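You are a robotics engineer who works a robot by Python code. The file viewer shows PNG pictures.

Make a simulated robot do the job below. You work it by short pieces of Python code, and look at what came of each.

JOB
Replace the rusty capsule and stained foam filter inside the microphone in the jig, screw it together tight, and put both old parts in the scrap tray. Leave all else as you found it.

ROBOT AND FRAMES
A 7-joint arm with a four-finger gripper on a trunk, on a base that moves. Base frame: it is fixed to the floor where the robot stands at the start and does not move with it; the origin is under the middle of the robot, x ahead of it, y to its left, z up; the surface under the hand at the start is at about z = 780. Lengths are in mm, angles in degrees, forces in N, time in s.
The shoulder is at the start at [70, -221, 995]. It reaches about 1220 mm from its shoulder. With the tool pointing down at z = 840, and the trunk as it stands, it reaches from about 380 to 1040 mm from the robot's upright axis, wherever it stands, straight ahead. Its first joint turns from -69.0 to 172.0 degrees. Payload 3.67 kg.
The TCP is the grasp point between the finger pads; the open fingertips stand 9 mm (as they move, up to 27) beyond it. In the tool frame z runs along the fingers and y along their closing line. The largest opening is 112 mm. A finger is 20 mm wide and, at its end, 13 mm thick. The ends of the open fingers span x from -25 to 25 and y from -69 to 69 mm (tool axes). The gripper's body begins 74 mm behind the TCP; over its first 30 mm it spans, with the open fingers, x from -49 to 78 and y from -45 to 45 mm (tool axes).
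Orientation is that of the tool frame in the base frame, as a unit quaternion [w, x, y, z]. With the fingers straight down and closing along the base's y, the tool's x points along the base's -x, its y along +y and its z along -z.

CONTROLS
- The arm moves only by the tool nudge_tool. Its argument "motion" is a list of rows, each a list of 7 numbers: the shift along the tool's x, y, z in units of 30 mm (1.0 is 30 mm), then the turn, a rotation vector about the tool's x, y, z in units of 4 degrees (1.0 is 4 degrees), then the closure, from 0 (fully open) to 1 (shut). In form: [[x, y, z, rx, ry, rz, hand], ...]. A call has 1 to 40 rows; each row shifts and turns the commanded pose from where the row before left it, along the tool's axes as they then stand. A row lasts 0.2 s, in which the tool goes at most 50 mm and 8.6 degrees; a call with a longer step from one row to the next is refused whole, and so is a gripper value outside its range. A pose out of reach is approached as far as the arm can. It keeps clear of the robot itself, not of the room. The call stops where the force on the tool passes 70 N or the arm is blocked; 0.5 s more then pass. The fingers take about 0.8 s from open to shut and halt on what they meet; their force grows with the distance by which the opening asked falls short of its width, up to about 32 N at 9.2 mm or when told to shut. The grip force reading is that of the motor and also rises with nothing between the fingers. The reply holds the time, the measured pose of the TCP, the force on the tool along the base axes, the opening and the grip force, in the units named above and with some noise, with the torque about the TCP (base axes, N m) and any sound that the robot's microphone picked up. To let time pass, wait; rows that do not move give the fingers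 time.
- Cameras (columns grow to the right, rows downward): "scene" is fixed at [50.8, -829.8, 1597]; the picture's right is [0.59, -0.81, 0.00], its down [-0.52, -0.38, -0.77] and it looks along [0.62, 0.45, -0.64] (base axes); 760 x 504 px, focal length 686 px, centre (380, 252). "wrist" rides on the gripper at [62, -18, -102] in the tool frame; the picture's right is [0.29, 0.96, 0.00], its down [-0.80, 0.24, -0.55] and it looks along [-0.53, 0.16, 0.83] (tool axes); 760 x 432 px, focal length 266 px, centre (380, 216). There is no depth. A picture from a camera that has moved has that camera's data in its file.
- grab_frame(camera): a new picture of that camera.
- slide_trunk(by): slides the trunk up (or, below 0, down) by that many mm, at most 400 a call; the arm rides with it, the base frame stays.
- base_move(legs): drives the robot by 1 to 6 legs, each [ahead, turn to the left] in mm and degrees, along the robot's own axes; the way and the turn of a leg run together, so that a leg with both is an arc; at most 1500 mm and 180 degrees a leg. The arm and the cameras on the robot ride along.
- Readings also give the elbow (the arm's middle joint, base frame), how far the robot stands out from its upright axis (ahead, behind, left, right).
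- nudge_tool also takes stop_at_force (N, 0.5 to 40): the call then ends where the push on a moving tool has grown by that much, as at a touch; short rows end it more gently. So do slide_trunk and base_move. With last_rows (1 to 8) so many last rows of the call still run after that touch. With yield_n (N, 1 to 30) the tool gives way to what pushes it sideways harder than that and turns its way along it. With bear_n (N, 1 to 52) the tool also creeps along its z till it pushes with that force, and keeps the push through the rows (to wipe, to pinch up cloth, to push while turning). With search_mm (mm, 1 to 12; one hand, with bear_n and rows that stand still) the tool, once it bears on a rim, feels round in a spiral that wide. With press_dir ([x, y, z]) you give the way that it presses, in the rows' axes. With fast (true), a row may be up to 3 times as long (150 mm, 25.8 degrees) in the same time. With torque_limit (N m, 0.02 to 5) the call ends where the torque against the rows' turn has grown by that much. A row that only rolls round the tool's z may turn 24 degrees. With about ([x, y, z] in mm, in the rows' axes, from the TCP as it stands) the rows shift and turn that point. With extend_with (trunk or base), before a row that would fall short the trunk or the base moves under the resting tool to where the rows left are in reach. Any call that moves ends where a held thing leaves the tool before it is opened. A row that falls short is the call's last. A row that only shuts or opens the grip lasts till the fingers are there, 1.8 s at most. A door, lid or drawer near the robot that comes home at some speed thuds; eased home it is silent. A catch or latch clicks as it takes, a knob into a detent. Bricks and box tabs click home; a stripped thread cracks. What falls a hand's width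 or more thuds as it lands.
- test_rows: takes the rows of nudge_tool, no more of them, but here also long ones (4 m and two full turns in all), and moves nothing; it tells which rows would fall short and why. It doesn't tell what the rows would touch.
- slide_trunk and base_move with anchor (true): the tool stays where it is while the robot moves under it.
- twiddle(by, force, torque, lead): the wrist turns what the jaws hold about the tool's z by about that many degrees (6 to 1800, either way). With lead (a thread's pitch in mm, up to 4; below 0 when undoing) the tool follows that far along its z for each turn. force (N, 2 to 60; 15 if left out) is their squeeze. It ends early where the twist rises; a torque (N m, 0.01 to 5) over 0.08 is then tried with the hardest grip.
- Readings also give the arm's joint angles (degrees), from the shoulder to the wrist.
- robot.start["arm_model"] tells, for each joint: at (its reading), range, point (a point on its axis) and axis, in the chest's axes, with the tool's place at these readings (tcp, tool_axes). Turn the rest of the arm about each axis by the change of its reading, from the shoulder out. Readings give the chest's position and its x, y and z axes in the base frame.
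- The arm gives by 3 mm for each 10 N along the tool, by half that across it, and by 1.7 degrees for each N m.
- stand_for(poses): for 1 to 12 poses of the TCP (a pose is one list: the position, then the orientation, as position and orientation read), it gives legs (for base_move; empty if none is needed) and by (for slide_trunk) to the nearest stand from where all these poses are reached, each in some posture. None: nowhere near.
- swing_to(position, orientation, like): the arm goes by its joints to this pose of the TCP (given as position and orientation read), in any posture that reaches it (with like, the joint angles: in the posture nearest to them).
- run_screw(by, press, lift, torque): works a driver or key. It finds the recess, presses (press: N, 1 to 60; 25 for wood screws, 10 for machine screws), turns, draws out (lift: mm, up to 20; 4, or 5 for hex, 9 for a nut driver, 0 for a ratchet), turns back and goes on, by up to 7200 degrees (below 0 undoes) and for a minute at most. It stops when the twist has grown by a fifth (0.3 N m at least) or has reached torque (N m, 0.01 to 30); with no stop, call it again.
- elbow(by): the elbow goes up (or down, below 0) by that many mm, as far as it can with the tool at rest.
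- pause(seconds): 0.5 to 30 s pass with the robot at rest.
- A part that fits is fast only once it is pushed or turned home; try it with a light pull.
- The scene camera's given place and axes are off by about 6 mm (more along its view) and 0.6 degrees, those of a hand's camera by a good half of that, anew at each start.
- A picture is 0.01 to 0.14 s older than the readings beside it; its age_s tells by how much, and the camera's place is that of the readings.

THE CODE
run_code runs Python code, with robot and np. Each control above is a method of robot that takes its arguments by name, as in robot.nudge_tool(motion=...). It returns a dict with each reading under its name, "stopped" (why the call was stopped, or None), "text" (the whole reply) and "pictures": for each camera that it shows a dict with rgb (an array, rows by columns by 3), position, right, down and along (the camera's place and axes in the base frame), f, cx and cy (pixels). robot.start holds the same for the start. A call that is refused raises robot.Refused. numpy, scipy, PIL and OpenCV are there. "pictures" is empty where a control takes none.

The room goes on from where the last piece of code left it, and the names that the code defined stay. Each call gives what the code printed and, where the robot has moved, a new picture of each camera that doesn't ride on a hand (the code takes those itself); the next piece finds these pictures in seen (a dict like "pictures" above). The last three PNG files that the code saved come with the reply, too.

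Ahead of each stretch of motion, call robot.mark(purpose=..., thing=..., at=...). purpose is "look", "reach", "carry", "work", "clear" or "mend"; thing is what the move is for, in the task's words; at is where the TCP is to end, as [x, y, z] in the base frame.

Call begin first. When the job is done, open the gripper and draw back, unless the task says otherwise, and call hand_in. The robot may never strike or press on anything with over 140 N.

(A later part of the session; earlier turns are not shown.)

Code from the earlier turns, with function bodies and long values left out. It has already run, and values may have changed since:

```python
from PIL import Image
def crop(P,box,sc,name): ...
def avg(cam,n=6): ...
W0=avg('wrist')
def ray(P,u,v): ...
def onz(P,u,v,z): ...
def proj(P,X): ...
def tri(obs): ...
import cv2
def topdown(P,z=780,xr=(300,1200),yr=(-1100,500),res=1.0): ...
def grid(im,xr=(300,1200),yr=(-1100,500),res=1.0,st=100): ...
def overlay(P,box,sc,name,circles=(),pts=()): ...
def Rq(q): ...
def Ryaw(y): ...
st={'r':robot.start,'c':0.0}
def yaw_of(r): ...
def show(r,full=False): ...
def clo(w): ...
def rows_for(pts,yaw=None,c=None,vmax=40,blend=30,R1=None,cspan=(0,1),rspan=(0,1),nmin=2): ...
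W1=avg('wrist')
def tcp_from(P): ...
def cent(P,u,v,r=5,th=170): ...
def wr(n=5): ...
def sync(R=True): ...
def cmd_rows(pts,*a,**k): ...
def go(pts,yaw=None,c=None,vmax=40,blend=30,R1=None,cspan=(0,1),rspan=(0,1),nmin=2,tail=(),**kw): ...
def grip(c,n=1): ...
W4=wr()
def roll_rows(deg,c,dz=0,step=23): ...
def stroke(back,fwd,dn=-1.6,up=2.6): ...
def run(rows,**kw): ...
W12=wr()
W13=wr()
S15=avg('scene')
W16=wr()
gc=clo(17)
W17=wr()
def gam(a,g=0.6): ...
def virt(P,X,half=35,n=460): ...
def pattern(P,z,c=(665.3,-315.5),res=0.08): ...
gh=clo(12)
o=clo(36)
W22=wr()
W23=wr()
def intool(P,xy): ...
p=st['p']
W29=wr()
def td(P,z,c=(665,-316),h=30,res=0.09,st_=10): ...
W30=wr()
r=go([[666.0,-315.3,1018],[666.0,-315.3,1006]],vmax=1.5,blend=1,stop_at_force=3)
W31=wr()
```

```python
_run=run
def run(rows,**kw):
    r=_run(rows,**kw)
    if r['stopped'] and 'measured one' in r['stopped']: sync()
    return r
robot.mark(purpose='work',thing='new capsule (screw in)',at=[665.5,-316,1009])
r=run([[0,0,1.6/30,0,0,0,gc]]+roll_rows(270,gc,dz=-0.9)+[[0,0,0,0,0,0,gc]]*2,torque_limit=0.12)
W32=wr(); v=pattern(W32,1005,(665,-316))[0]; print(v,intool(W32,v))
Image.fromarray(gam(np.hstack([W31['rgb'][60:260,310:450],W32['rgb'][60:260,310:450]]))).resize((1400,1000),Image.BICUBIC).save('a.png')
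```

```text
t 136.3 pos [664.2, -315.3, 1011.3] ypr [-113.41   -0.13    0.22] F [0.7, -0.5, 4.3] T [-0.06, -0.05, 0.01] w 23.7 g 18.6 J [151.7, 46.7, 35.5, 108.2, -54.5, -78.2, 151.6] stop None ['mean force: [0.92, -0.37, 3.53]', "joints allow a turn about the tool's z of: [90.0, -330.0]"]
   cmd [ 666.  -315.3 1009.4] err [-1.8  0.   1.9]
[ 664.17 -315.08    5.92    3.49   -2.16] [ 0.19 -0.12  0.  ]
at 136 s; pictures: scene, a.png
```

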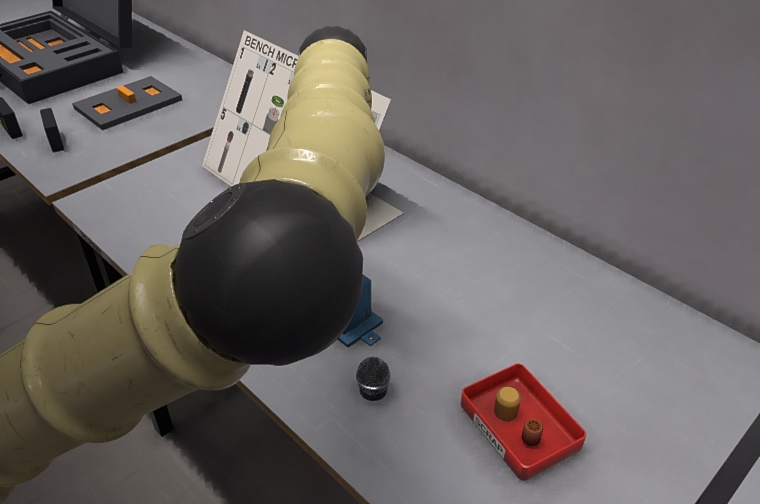

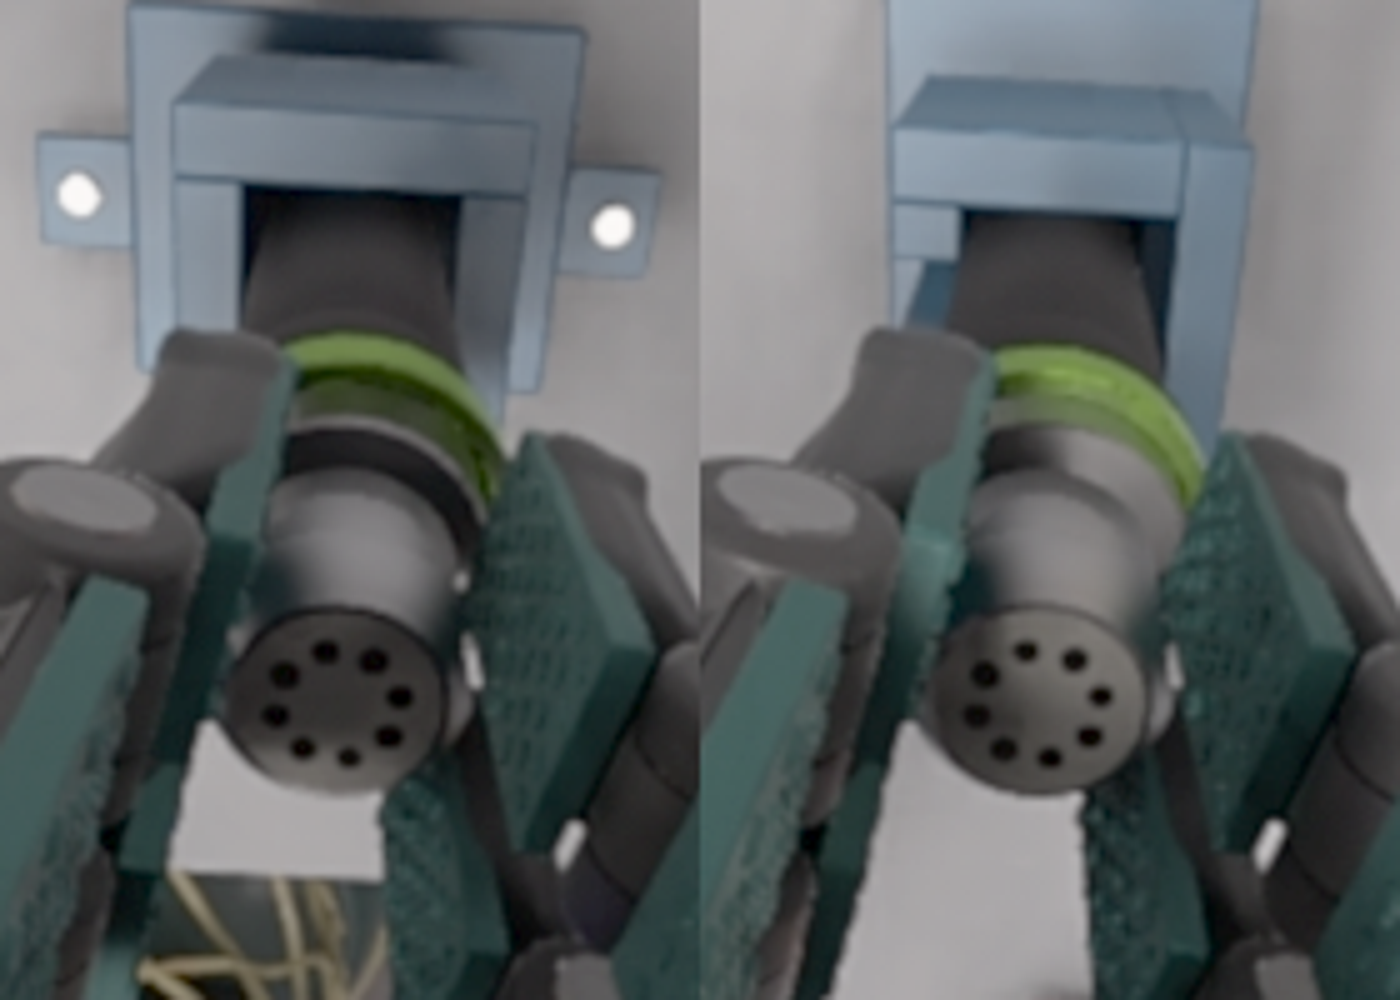

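```python
def stroke_in(back,fwd,gg,up=1.3,dn=2.0,lim=0.1,step=23):
    run([[0,0,-up/30,0,0,0,st['c']],[0,0,0,0,0,0,o]]+roll_rows(-back,o)+[[0,0,0,0,0,0,gg]])
    y0=yaw_of(st['r'])[0]
    r=run(roll_rows(fwd,gg,dz=-dn,step=step),torque_limit=lim)
    return r,(y0-yaw_of(r)[0])%360
tin=270
st['p']=st['p']+np.array([-0.5,0,0])
for i,(fw,gg,stp) in enumerate(((260,gc,23),(260,clo(20),20),(260,clo(20),14))):
    r,d=stroke_in(260,fw,gg,step=stp); tin+=d
    Wx=wr(); v=pattern(Wx,1004,(665,-316))[0]; print('total',tin,v,intool(Wx,v))
    if r['stopped']: break
W33=Wx
Image.fromarray(gam(np.hstack([W32['rgb'][60:260,310:450],W33['rgb'][60:260,310:450]]))).resize((1400,1000),Image.BICUBIC).save('a.png')
```

```text
t 140.4 pos [664.8, -314.1, 1013.4] ypr [146.75   0.09   0.5 ] F [-0.2, 0.0, 0.0] T [-0.03, -0.02, -0.01] w 23.7 g 19.0 J [128.9, 57.8, 68.0, 108.0, -67.2, -94.8, -99.4] stop None ["joints allow a turn about the tool's z of: [350.0, -70.0]"]
   cmd [ 665.5 -315.3 1010.7] err [-0.7  1.2  2.7]
t 143.6 pos [664.2, -316.8, 1011.2] ypr [-113.51   -0.03    0.16] F [0.1, 0.2, 6.1] T [0.01, -0.03, 0.03] w 23.7 g 18.7 J [151.1, 47.2, 36.4, 108.0, -54.8, -78.8, 151.8] stop None ["joints allow a turn about the tool's z of: [90.0, -330.0]"]
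   cmd [ 665.5 -315.3 1008.7] err [-1.3 -1.5  2.5]
total 530.2648975620206 [ 664.11 -317.03    5.99   13.38   -2.13] [-0.25  0.01 -0.  ]
t 147.6 pos [665.3, -315.1, 1010.4] ypr [147.12   0.08   0.14] F [-0.1, -0.4, 0.3] T [0.01, 0.01, -0.03] w 23.7 g 11.0 J [128.4, 57.9, 68.7, 108.0, -67.5, -95.3, -99.6] stop None ["joints allow a turn about the tool's z of: [350.0, -70.0]"]
   cmd [ 665.5 -315.3 1010. ] err [-0.2  0.2  0.4]
t 150.3 pos [664.0, -315.1, 1009.0] ypr [-38.65   0.03   0.25] F [0.3, 1.7, 0.7] T [0.02, -0.02, -0.05] w 23.6 g 10.5 J [143.5, 52.6, 47.9, 108.2, -60.5, -85.2, 81.4] stop stopped in row 12: the torque grew by the amount asked; the commanded pose is now the measured one ["joints allow a turn about the tool's z of: [160.0, -260.0]", 'stopped in row 12: the torque grew by the amount asked; the commanded pose is now the measured one']
   cmd [ 665.5  -315.3  1008.57] err [-1.5   0.2   0.43]
total 716.0272766764317 [ 663.72 -314.96    5.92   14.95   -1.98] [ 0.31 -0.06  0.  ]
at 150 s; pictures: scene, a.png
```

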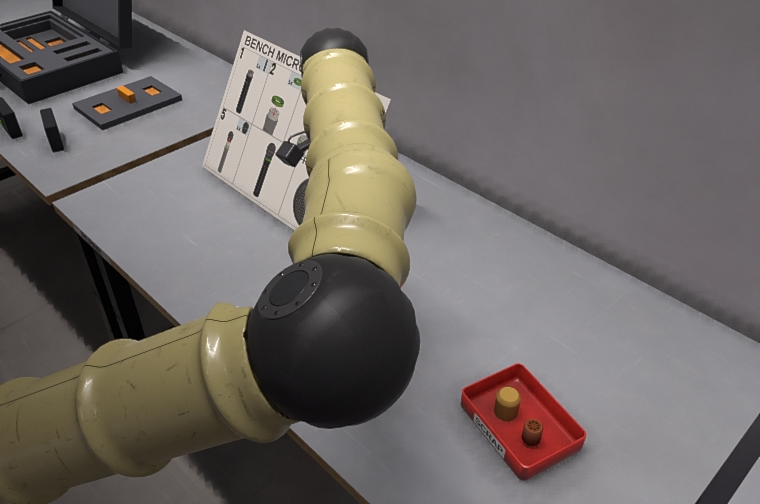

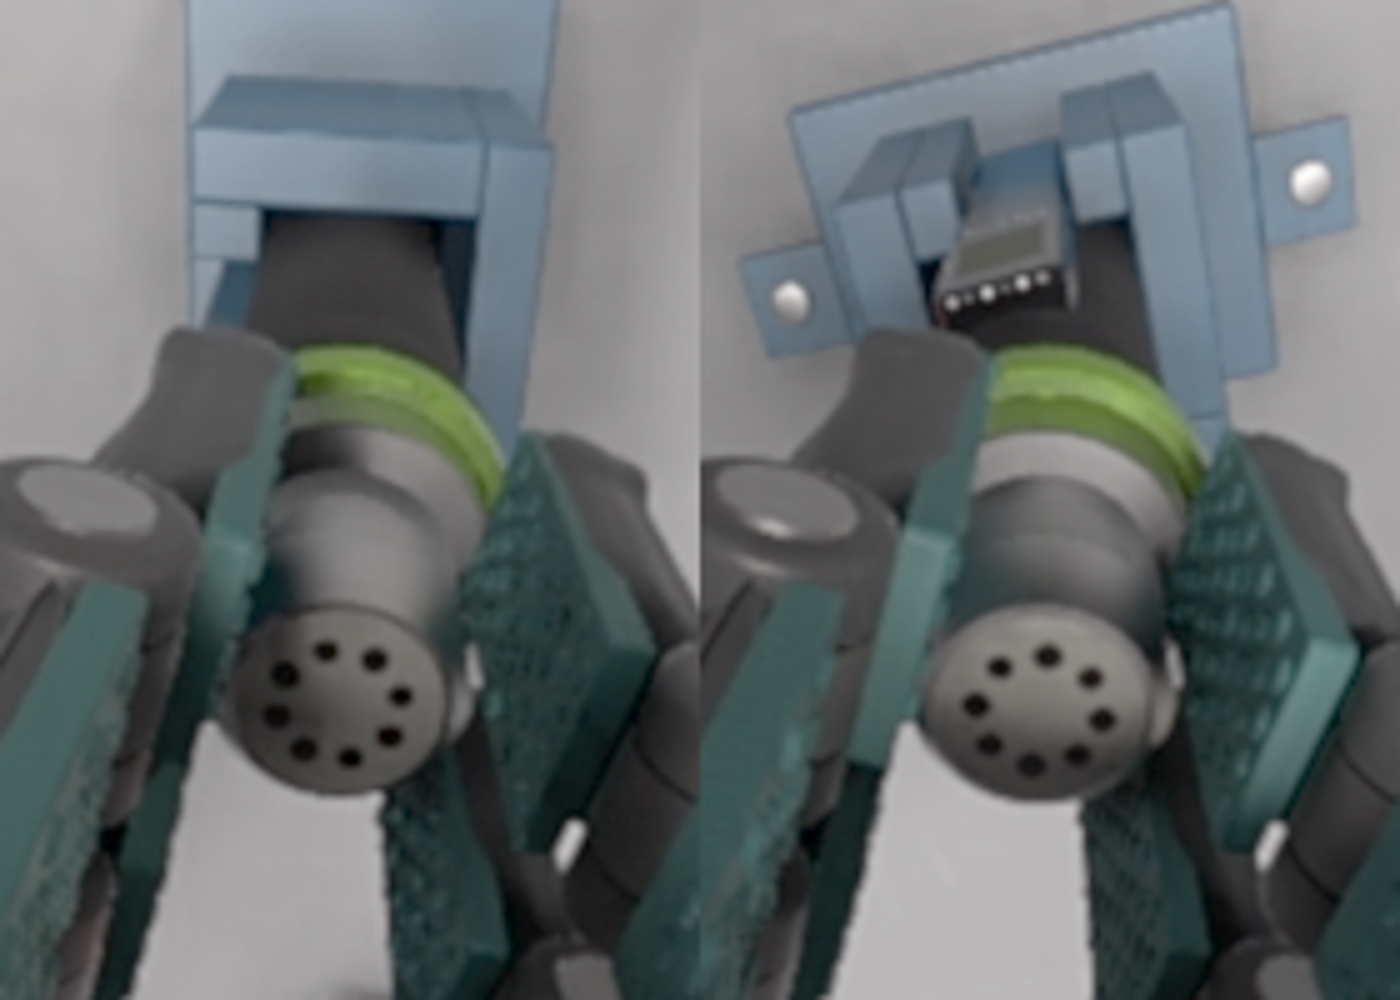

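```python
st['R']=Rq(st['r']['orientation'])
rows=[[0,0,0,0,0,0,gh]]
for i in range(4):
    r=run(rows+[[0,0,0,0,0,1.25/4,gh]]*2,torque_limit=0.3); rows=[]
    Wx=wr(); v=pattern(Wx,1003.5,(665,-316))[0]; print('pattern',v,'Tz',r['ft_torque'][2])
    if r['stopped'] or r['ft_torque'][2]>0.22: break
```

```text
t 151.5 pos [663.8, -315.5, 1009.0] ypr [-41.07  -0.01   0.36] F [0.3, 0.6, 0.7] T [-0.01, -0.04, 0.01] w 23.6 g 30.8 J [143.9, 52.5, 47.4, 108.2, -60.4, -84.9, 83.6] stop None ["joints allow a turn about the tool's z of: [160.0, -260.0]"]
   cmd [ 664.  -315.1 1009. ] err [-0.2 -0.4  0. ]
pattern [ 663.71 -315.43    5.96   12.51   -2.03] Tz 0.01
t 152.3 pos [663.6, -315.5, 1009.1] ypr [-43.58  -0.15   0.06] F [0.3, -0.7, 1.7] T [-0.02, -0.06, 0.0] w 23.6 g 30.0 J [144.3, 52.3, 46.8, 108.3, -60.3, -84.6, 86.1] stop None ["joints allow a turn about the tool's z of: [160.0, -260.0]"]
   cmd [ 664.  -315.1 1009. ] err [-0.4 -0.4  0.1]
pattern [ 663.59 -315.49    5.99   10.26   -2.12] Tz 0.0
t 153.0 pos [664.5, -316.5, 1008.5] ypr [-45.65  -0.04   0.11] F [0.3, -2.2, 1.0] T [-0.05, -0.03, 0.17] w 23.6 g 29.6 J [144.5, 52.1, 46.4, 108.3, -60.1, -84.4, 87.9] stop None ["joints allow a turn about the tool's z of: [150.0, -270.0]"]
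   cmd [ 664.  -315.1 1009. ] err [ 0.5 -1.4 -0.5]
pattern [ 664.17 -316.29    5.95    8.2    -2.16] Tz 0.17
t 153.7 pos [664.5, -316.4, 1008.5] ypr [-48.41  -0.05   0.1 ] F [0.3, -1.4, 2.0] T [-0.03, -0.06, 0.22] w 23.6 g 30.1 J [144.9, 51.8, 45.9, 108.3, -59.9, -84.1, 90.6] stop None ["joints allow a turn about the tool's z of: [150.0, -270.0]"]
   cmd [ 664.  -315.1 1009. ] err [ 0.5 -1.3 -0.5]
pattern [ 664.19 -316.19    5.95    5.36   -2.24] Tz 0.22
at 154 s; pictures: scene
```

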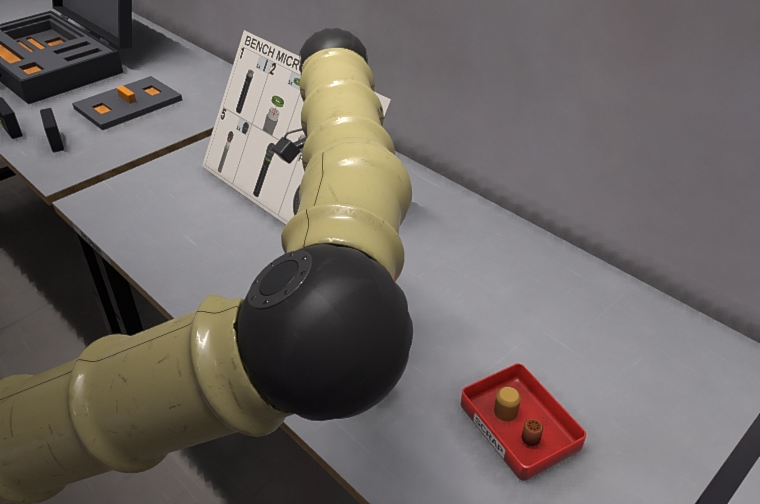

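```python
for i in range(3):
    r=run([[0,0,0,0,0,1.0/4,gh]]*2)
    Wx=wr(); v=pattern(Wx,1003.5,(665,-316))[0]; print('pattern',v,'Tz',r['ft_torque'][2])
    if r['stopped'] or r['ft_torque'][2]>=0.28 or r['ft_torque'][2]<0.15: break
W34=Wx
Image.fromarray(gam(np.hstack([W33['rgb'][60:260,310:450],W34['rgb'][60:260,310:450]]))).resize((1400,1000),Image.BICUBIC).save('a.png')
```

```text
t 154.2 pos [665.0, -316.5, 1008.5] ypr [-50.05   0.    -0.  ] F [-1.0, -3.8, 0.6] T [-0.01, 0.05, 0.18] w 23.6 g 30.1 J [144.4, 52.0, 46.5, 108.2, -60.0, -84.6, 92.4] stop None ["joints allow a turn about the tool's z of: [150.0, -270.0]"]
   cmd [ 664.  -315.1 1009. ] err [ 1.  -1.4 -0.5]
pattern [ 664.68 -316.3     5.93    3.86   -2.26] Tz 0.18
t 155.0 pos [664.9, -316.6, 1008.5] ypr [-52.46   0.05   0.15] F [0.9, -0.2, -0.5] T [-0.04, -0.02, 0.17] w 23.6 g 30.0 J [144.8, 51.9, 46.0, 108.2, -59.9, -84.2, 94.6] stop None ["joints allow a turn about the tool's z of: [150.0, -270.0]"]
   cmd [ 664.  -315.1 1009. ] err [ 0.9 -1.5 -0.5]
pattern [ 664.6  -316.35    5.92    1.42   -2.3 ] Tz 0.17
t 155.6 pos [664.7, -316.6, 1008.5] ypr [-54.26   0.05   0.15] F [1.1, -1.4, 1.3] T [0.0, -0.04, 0.19] w 23.6 g 30.6 J [145.0, 51.8, 45.7, 108.3, -59.8, -84.0, 96.2] stop None ["joints allow a turn about the tool's z of: [150.0, -270.0]"]
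   cmd [ 664.  -315.1 1009. ] err [ 0.7 -1.5 -0.5]
pattern [ 664.42 -316.34    5.94   44.46   -2.33] Tz 0.19
at 156 s; pictures: scene, a.png
```

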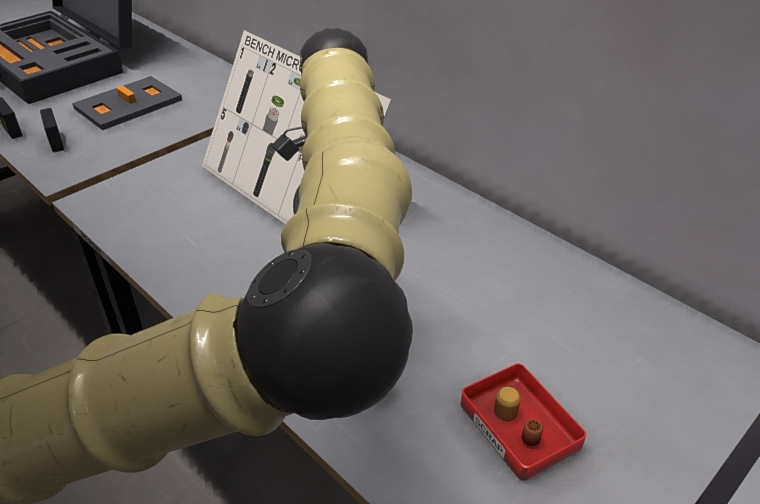

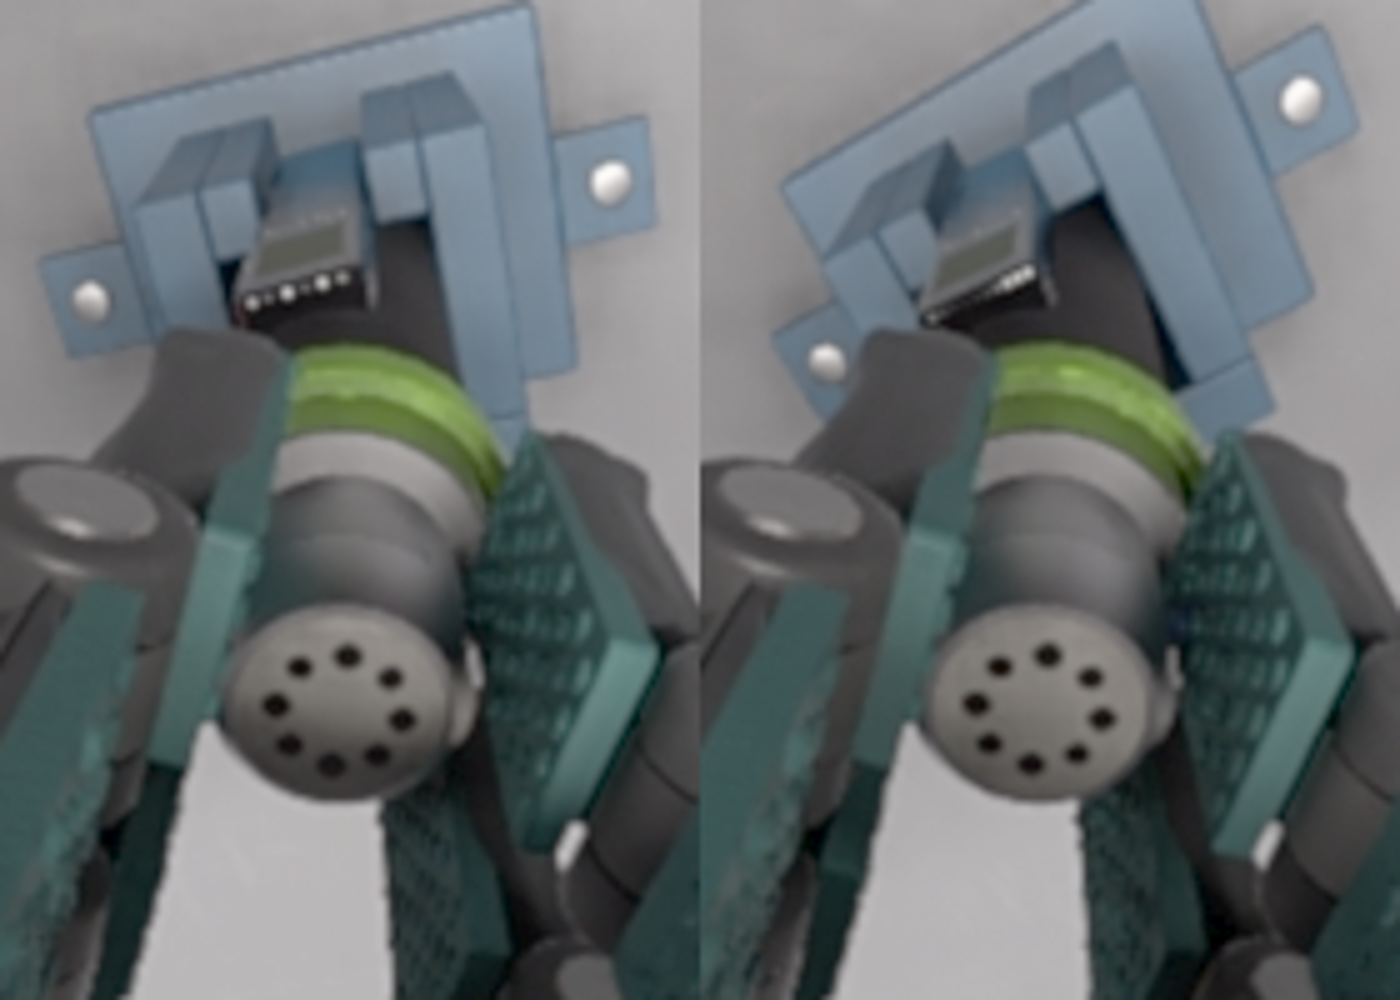

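```python
r=run([[0,0,0,0,0,1.5/4,gh]]*30,torque_limit=0.14); print(r['text'])
W35=wr(); v=pattern(W35,1003.5,(665,-316))[0]; print('pattern',v,'Tz',r['ft_torque'][2])
```

```text
t 156.4 pos [664.3, -316.2, 1008.5] ypr [-55.28  -0.1   -0.05] F [0.1, -1.2, 0.9] T [-0.04, -0.01, 0.02] w 23.1 g 30.0 J [145.3, 51.6, 45.3, 108.3, -59.7, -83.8, 97.3] stop stopped in row 3: the torque grew by the amount asked; the commanded pose is now the measured one ["joints allow a turn about the tool's z of: [140.0, -270.0]", 'stopped in row 3: the torque grew by the amount asked; the commanded pose is now the measured one']
   cmd [ 664.  -315.1 1009. ] err [ 0.3 -1.1 -0.5]
t: 156.4
position: [664.3, -316.2, 1008.5]
orientation: [0.001, 0.464, 0.886, 0.0]
ft_force: [0.1, -1.2, 0.9]
ft_torque: [-0.04, -0.01, 0.02]
width: 23.1
grasp_force: 30.0
joint angles: [145.3, 51.6, 45.3, 108.3, -59.7, -83.8, 97.3]
elbow: [290.0, -613.2, 1263.3]
joints allow a turn about the tool's z of: [140.0, -270.0]
trunk travel left (down, up): [-444.0, 396.0]
robot x, y, heading: [0.1, 0.9, -0.0]
stands out: [722.0, 280.0, 300.0, 712.0]
chest position: [1.1, -0.8, 995.9]
chest axes: [[1.0, 0.0, -0.0001], [0.0, 1.0, 0.0006], [0.0001, -0.0006, 1.0]]
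stopped in row 3: the torque grew by the amount asked; the commanded pose is now the measured one
pattern [ 664.15 -316.13    5.95   44.75   -2.3 ] Tz 0.02
at 156 s; pictures: scene
```

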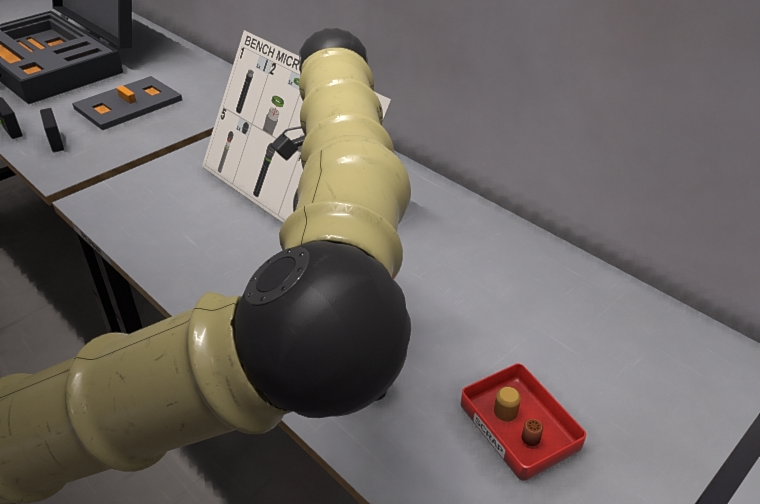

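```python
for i in range(4):
    r=run([[0,0,0,0,0,0.8/4,gh]])
    Wx=wr(); v=pattern(Wx,1003.5,(665,-316))[0]; print('pattern',v,'Tz',r['ft_torque'][2])
    if r['stopped'] or r['ft_torque'][2]>=0.29: break
```

```text
t 156.9 pos [665.0, -316.3, 1008.5] ypr [-55.69   0.05   0.15] F [1.1, -3.1, 1.5] T [-0.05, 0.0, 0.23] w 23.1 g 30.0 J [145.2, 51.5, 45.2, 108.2, -59.5, -83.8, 97.6] stop None ["joints allow a turn about the tool's z of: [140.0, -280.0]"]
   cmd [ 664.3 -316.2 1008.5] err [ 0.7 -0.1  0. ]
pattern [ 664.83 -316.23    5.93   44.33   -2.33] Tz 0.23
t 157.4 pos [664.7, -316.4, 1008.5] ypr [-55.95   0.05   0.15] F [0.4, -0.8, 1.3] T [-0.03, -0.04, 0.36] w 23.1 g 30.2 J [145.3, 51.5, 45.1, 108.2, -59.5, -83.7, 97.9] stop None ["joints allow a turn about the tool's z of: [140.0, -280.0]"]
   cmd [ 664.3 -316.2 1008.5] err [ 0.4 -0.2  0. ]
pattern [ 664.54 -316.35    5.95   44.05   -2.35] Tz 0.36
at 157 s; pictures: scene
```

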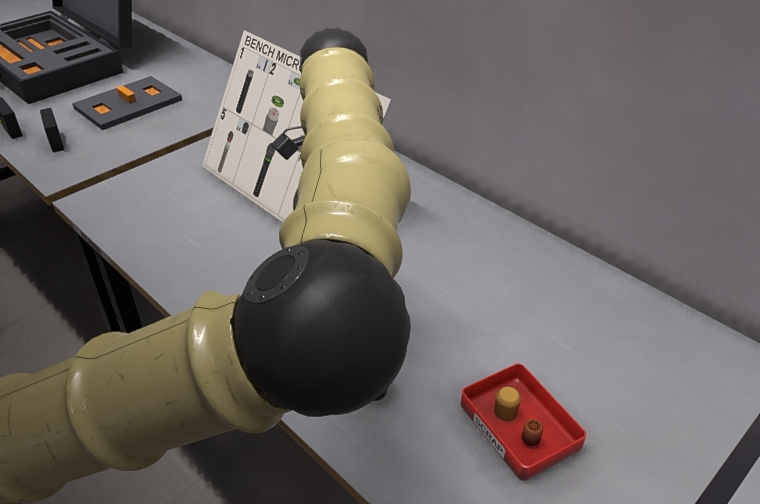

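```python
print(tri([(W0,950/2,30/2),(W1,1067/2,50/2),(W12,1022/2,281/2),(W4,472/2,308/2)]))
robot.mark(purpose='clear',thing='new capsule',at=[664.5,-316.2,1060])
run([[0,0,0,0,0,-1.2/4,gh],[0,0,0,0,0,0,clo(38)]])
robot.mark(purpose='reach',thing='new foam filter',at=[545,-186,814])
r=go([[664.5,-316.2,1075],[545,-186,1060],[545,-186,860]],yaw=0,c=clo(52),blend=34,rspan=(0.1,0.95)); print(r['elbow'])
W36=wr(); S36=avg('scene')
overlay(W36,(310,60,450,220),7,'a.png',[(545,-186,z,r) for z,r in ((819,13),(814,16.7),(780,16.7))])
Image.fromarray(np.hstack([S15['rgb'][190:270,310:375],S36['rgb'][190:270,310:375]])).resize((1300,800),Image.BICUBIC).save('b.png')
```

```text
(array([ 544.96, -183.56,  809.14]), [1.22, 1.0, 1.65, 2.11])
t 158.1 pos [665.2, -316.5, 1009.6] ypr [-55.54  -0.11   0.2 ] F [0.0, 0.3, -0.3] T [-0.01, 0.0, 0.01] w 38.5 g 0.0 J [145.3, 51.4, 45.2, 108.2, -59.5, -83.7, 97.3] stop None ["joints allow a turn about the tool's z of: [140.0, -270.0]"]
   cmd [ 664.3 -316.2 1008.5] err [ 0.9 -0.3  1.1]
t 161.1 pos [545.1, -185.7, 861.6] ypr [ 0.23  0.23 -0.  ] F [-0.1, 0.6, -0.1] T [-0.02, 0.0, 0.02] w 51.2 g 0.3 J [133.9, 49.4, 51.1, 130.8, -70.5, -70.9, 68.3] stop None ["joints allow a turn about the tool's z of: [190.0, -240.0]"]
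   cmd [ 545. -186.  860.] err [0.1 0.3 1.6]
[347.5, -598.5, 1231.1]
at 161 s; pictures: scene, a.png, b.png
```

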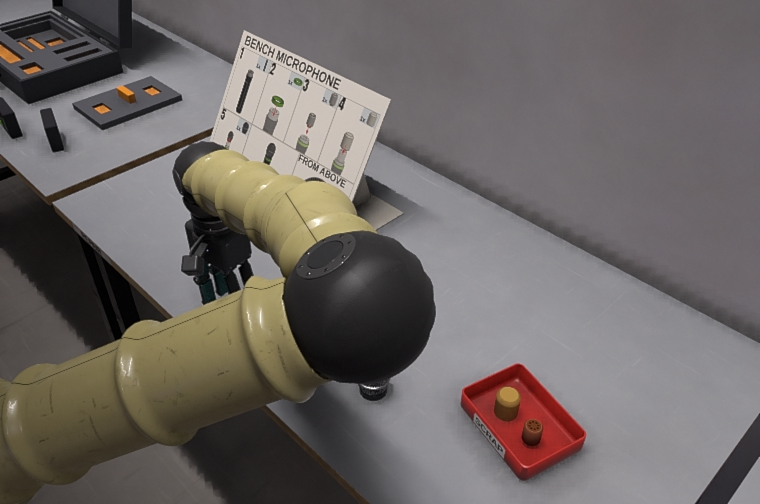

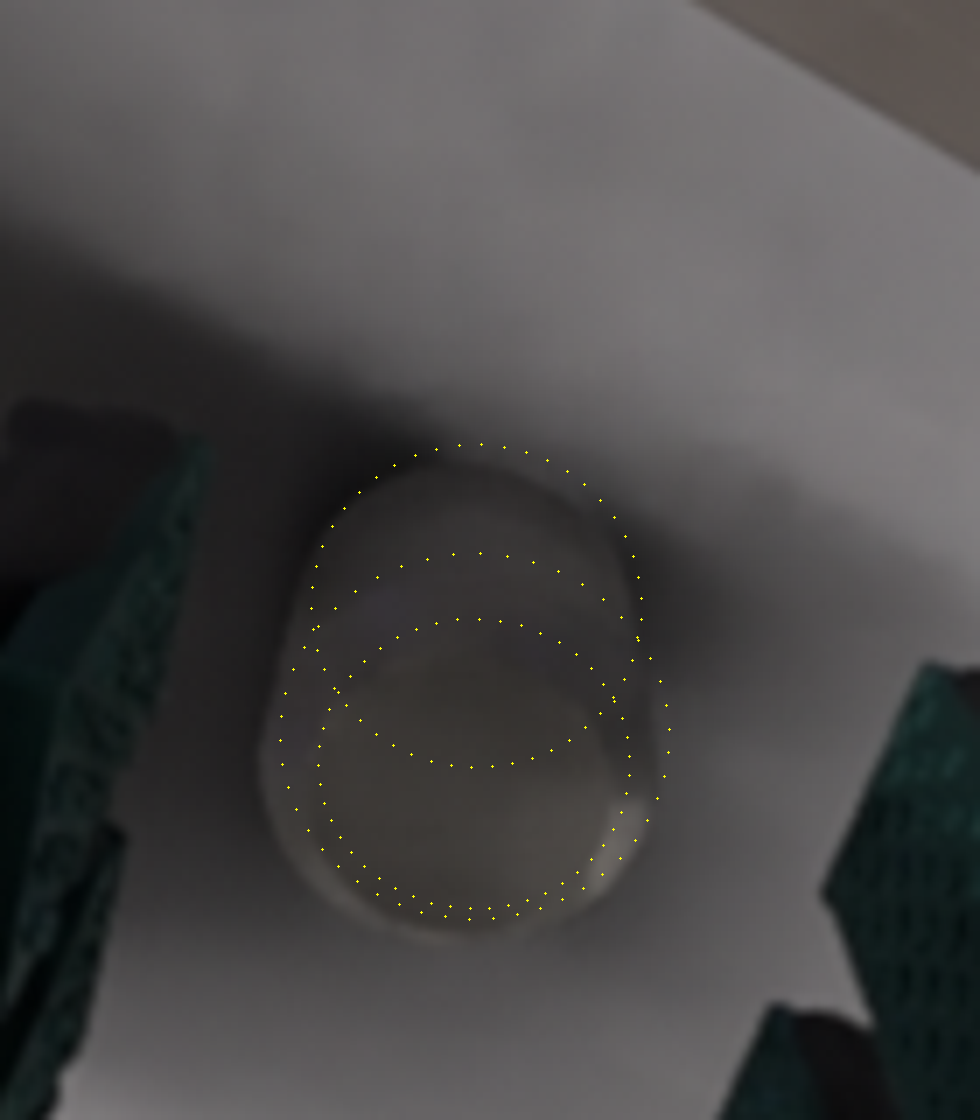

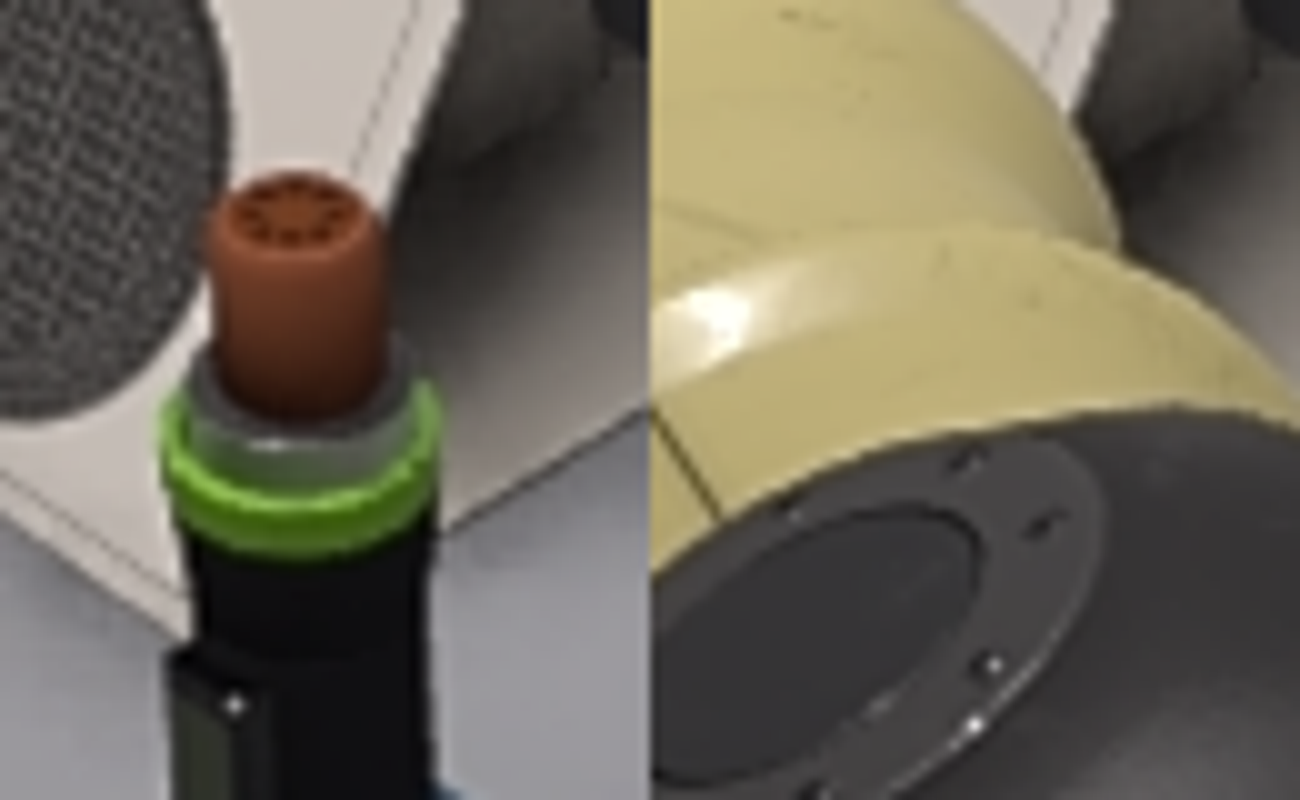

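```python
r=go([[547.1,-187.1,840],[547.1,-187.1,813]],c=clo(43),vmax=18)
W37=wr()
Image.fromarray(gam(np.hstack([W13['rgb'][100:260,310:450],W37['rgb'][100:260,310:450]]),0.5)).resize((1400,800),Image.BICUBIC).save('a.png')
t=W37['tcp']; Wg=dict(W37,rgb=gam(W37['rgb'],0.5))
overlay(Wg,(310,110,450,260),7,'b.png',[(t[0],t[1],z,r) for z,r in ((819,13),(814,16.7),(780,16.7))])
```

```text
t 162.3 pos [546.8, -185.5, 816.2] ypr [ 0.23  0.23 -0.  ] F [0.2, -0.2, 1.0] T [-0.01, -0.02, 0.0] w 44.6 g 0.1 J [130.2, 48.9, 49.0, 131.4, -75.4, -67.6, 70.0] stop None ["joints allow a turn about the tool's z of: [190.0, -240.0]"]
   cmd [ 547.1 -187.1  813. ] err [-0.3  1.6  3.2]
at 162 s; pictures: scene, a.png, b.png
```

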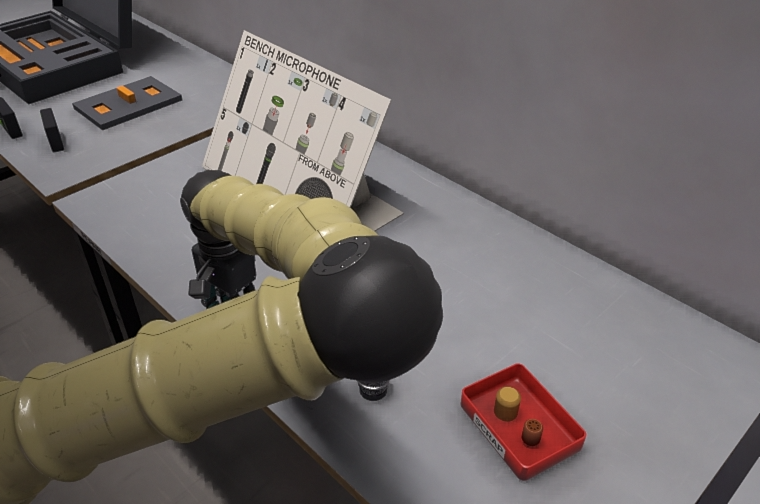

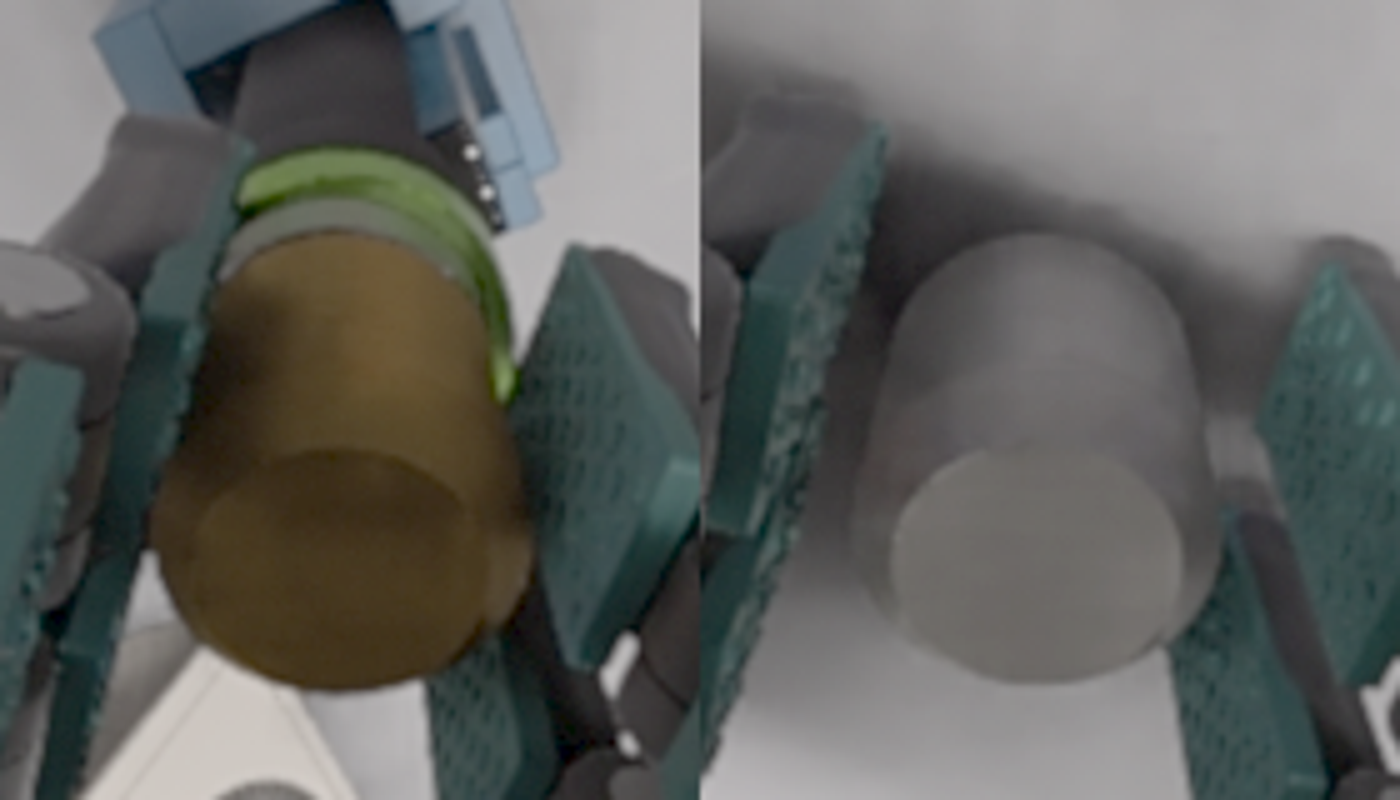

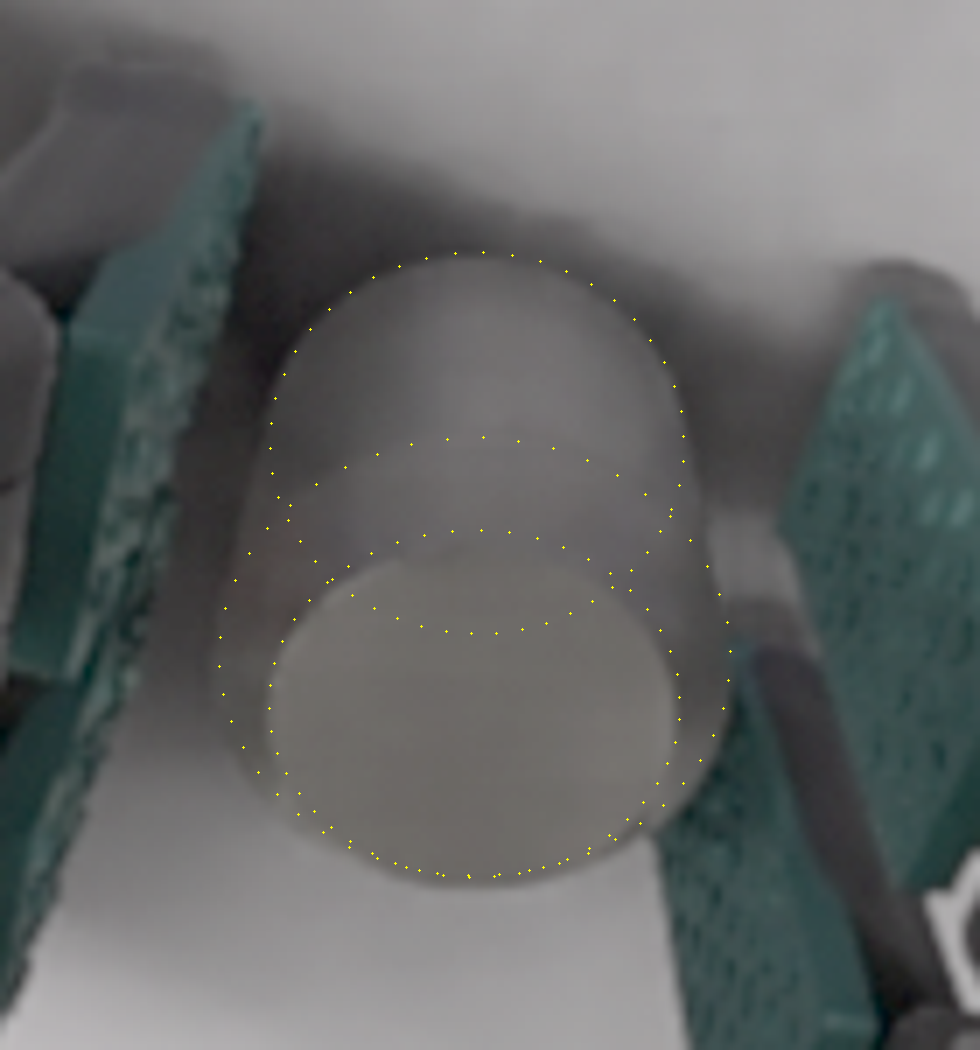

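```python
gf=clo(28)
r=go([st['p']+np.array([0,-0.5,0])],c=clo(38),tail=[gf,gf]); W38=wr()
st['p']=st['p']+np.array([0,0.5,1.5]); p=st['p']
robot.mark(purpose='carry',thing='new foam filter',at=[665,-316,1010])
r=go([[p[0],p[1],1070],[665,-316.2,1088],[665,-316.2,1056]],yaw=40,blend=50,rspan=(0.1,0.95))
W39=wr()
Image.fromarray(gam(np.hstack([W38['rgb'][80:260,310:450],W39['rgb'][80:260,310:450]]),0.5)).resize((1400,900),Image.BICUBIC).save('a.png')
t=W39['tcp']; Wg=dict(W39,rgb=gam(W39['rgb'],0.6))
overlay(Wg,(330,90,430,190),10,'b.png',[(665,-316,z,r) for z,r in ((974.5,17.3),(974.5,12.6),(1002,12.6))])
```

```text
t 163.6 pos [547.0, -186.0, 814.9] ypr [0.23 0.23 0.11] F [-0.2, 0.0, -0.1] T [0.03, -0.02, 0.0] w 31.7 g 10.9 J [130.1, 48.9, 48.9, 131.2, -75.5, -67.4, 69.9] stop None ['mean force: [-0.01, 0.09, -0.08]', "joints allow a turn about the tool's z of: [190.0, -240.0]"]
   cmd [ 547.1 -187.6  813. ] err [-0.1  1.6  1.9]
t 166.7 pos [665.0, -315.5, 1056.1] ypr [40.24 -0.11  0.04] F [0.3, -0.2, -0.4] T [0.01, -0.02, 0.03] w 31.7 g 10.7 J [137.2, 55.1, 61.3, 105.6, -62.7, -94.7, 4.7] stop None ["joints allow a turn about the tool's z of: [240.0, -180.0]"]
   cmd [ 665.  -316.2 1056. ] err [0.  0.7 0.1]
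at 167 s; pictures: scene, a.png, b.png
```

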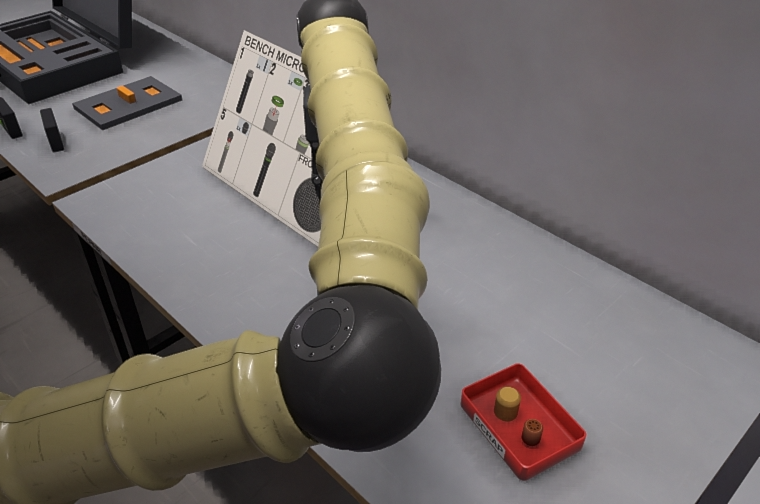

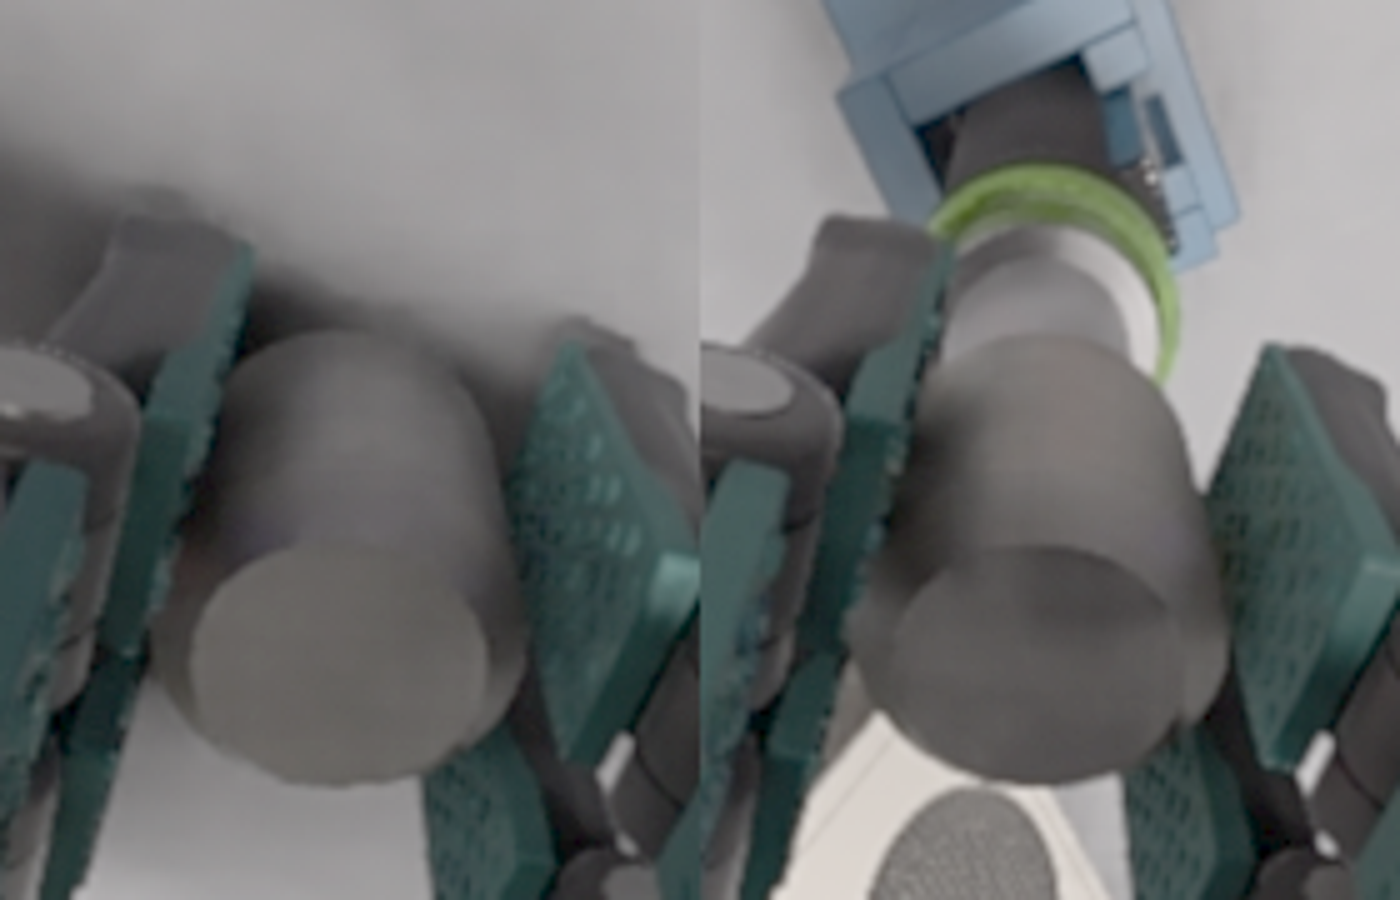

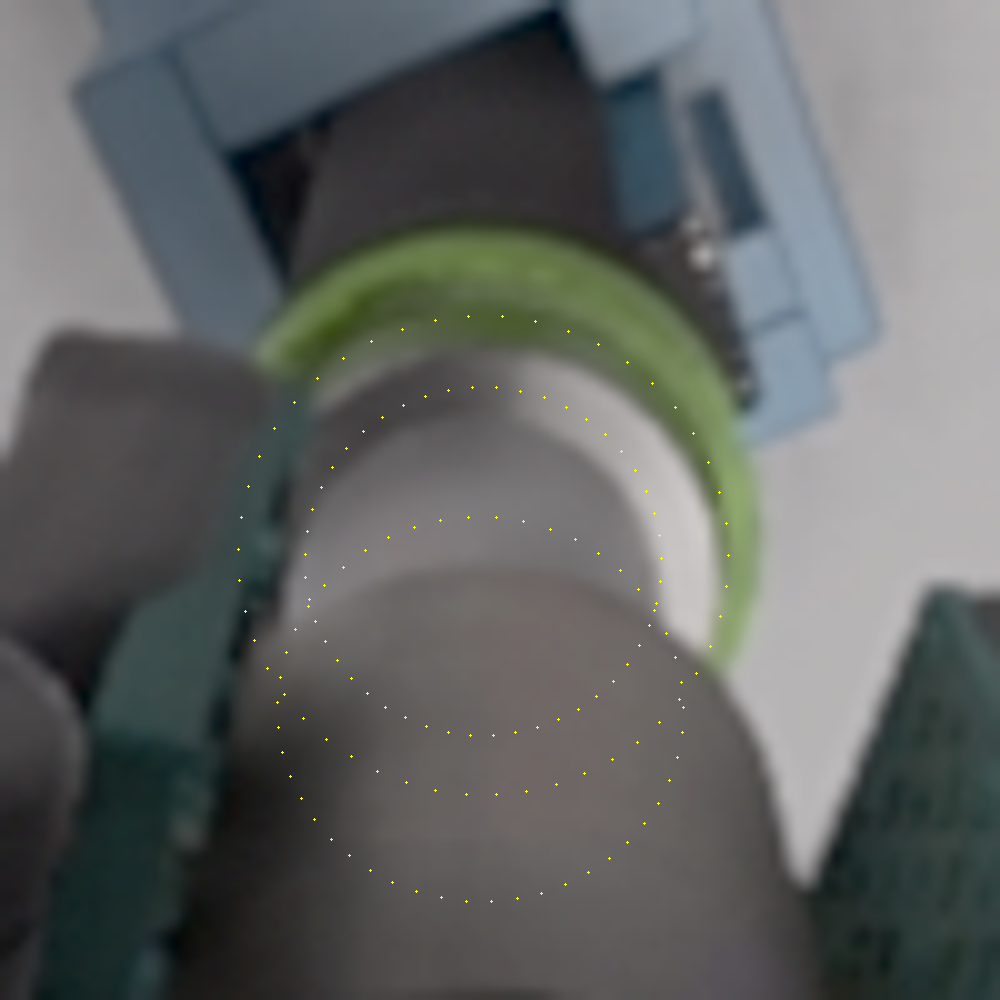

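```python
def tdtool(P,z,h=26,res=0.11,rs=(12.6,17)):
    d=(P['tcp'][2]-z); s=np.arange(-h,h,res); Yt,Xt=np.meshgrid(s,-s)
    G=P['tcp']+np.stack([Xt,Yt,np.full_like(Xt,d)],-1)@P['Rt'].T
    uv=proj(P,G).astype(np.float32); im=gam(cv2.remap(P['rgb'],uv[...,0]-.5,uv[...,1]-.5,cv2.INTER_CUBIC)).copy()
    for r_ in rs:
        for t in np.radians(np.arange(0,360,8)): cv2.circle(im,(int(round((h+r_*np.cos(t))/res)),int(round((h+r_*np.sin(t))/res))),1,(255,255,0),-1)
    return im
ims=[tdtool(P,974.5) for P in (W35,W17,W13,W23,W16,W39)]
Image.fromarray(np.vstack([np.hstack(ims[:3]),np.hstack(ims[3:])])).save('a.png')
```

```text
at 167 s; pictures: a.png
```

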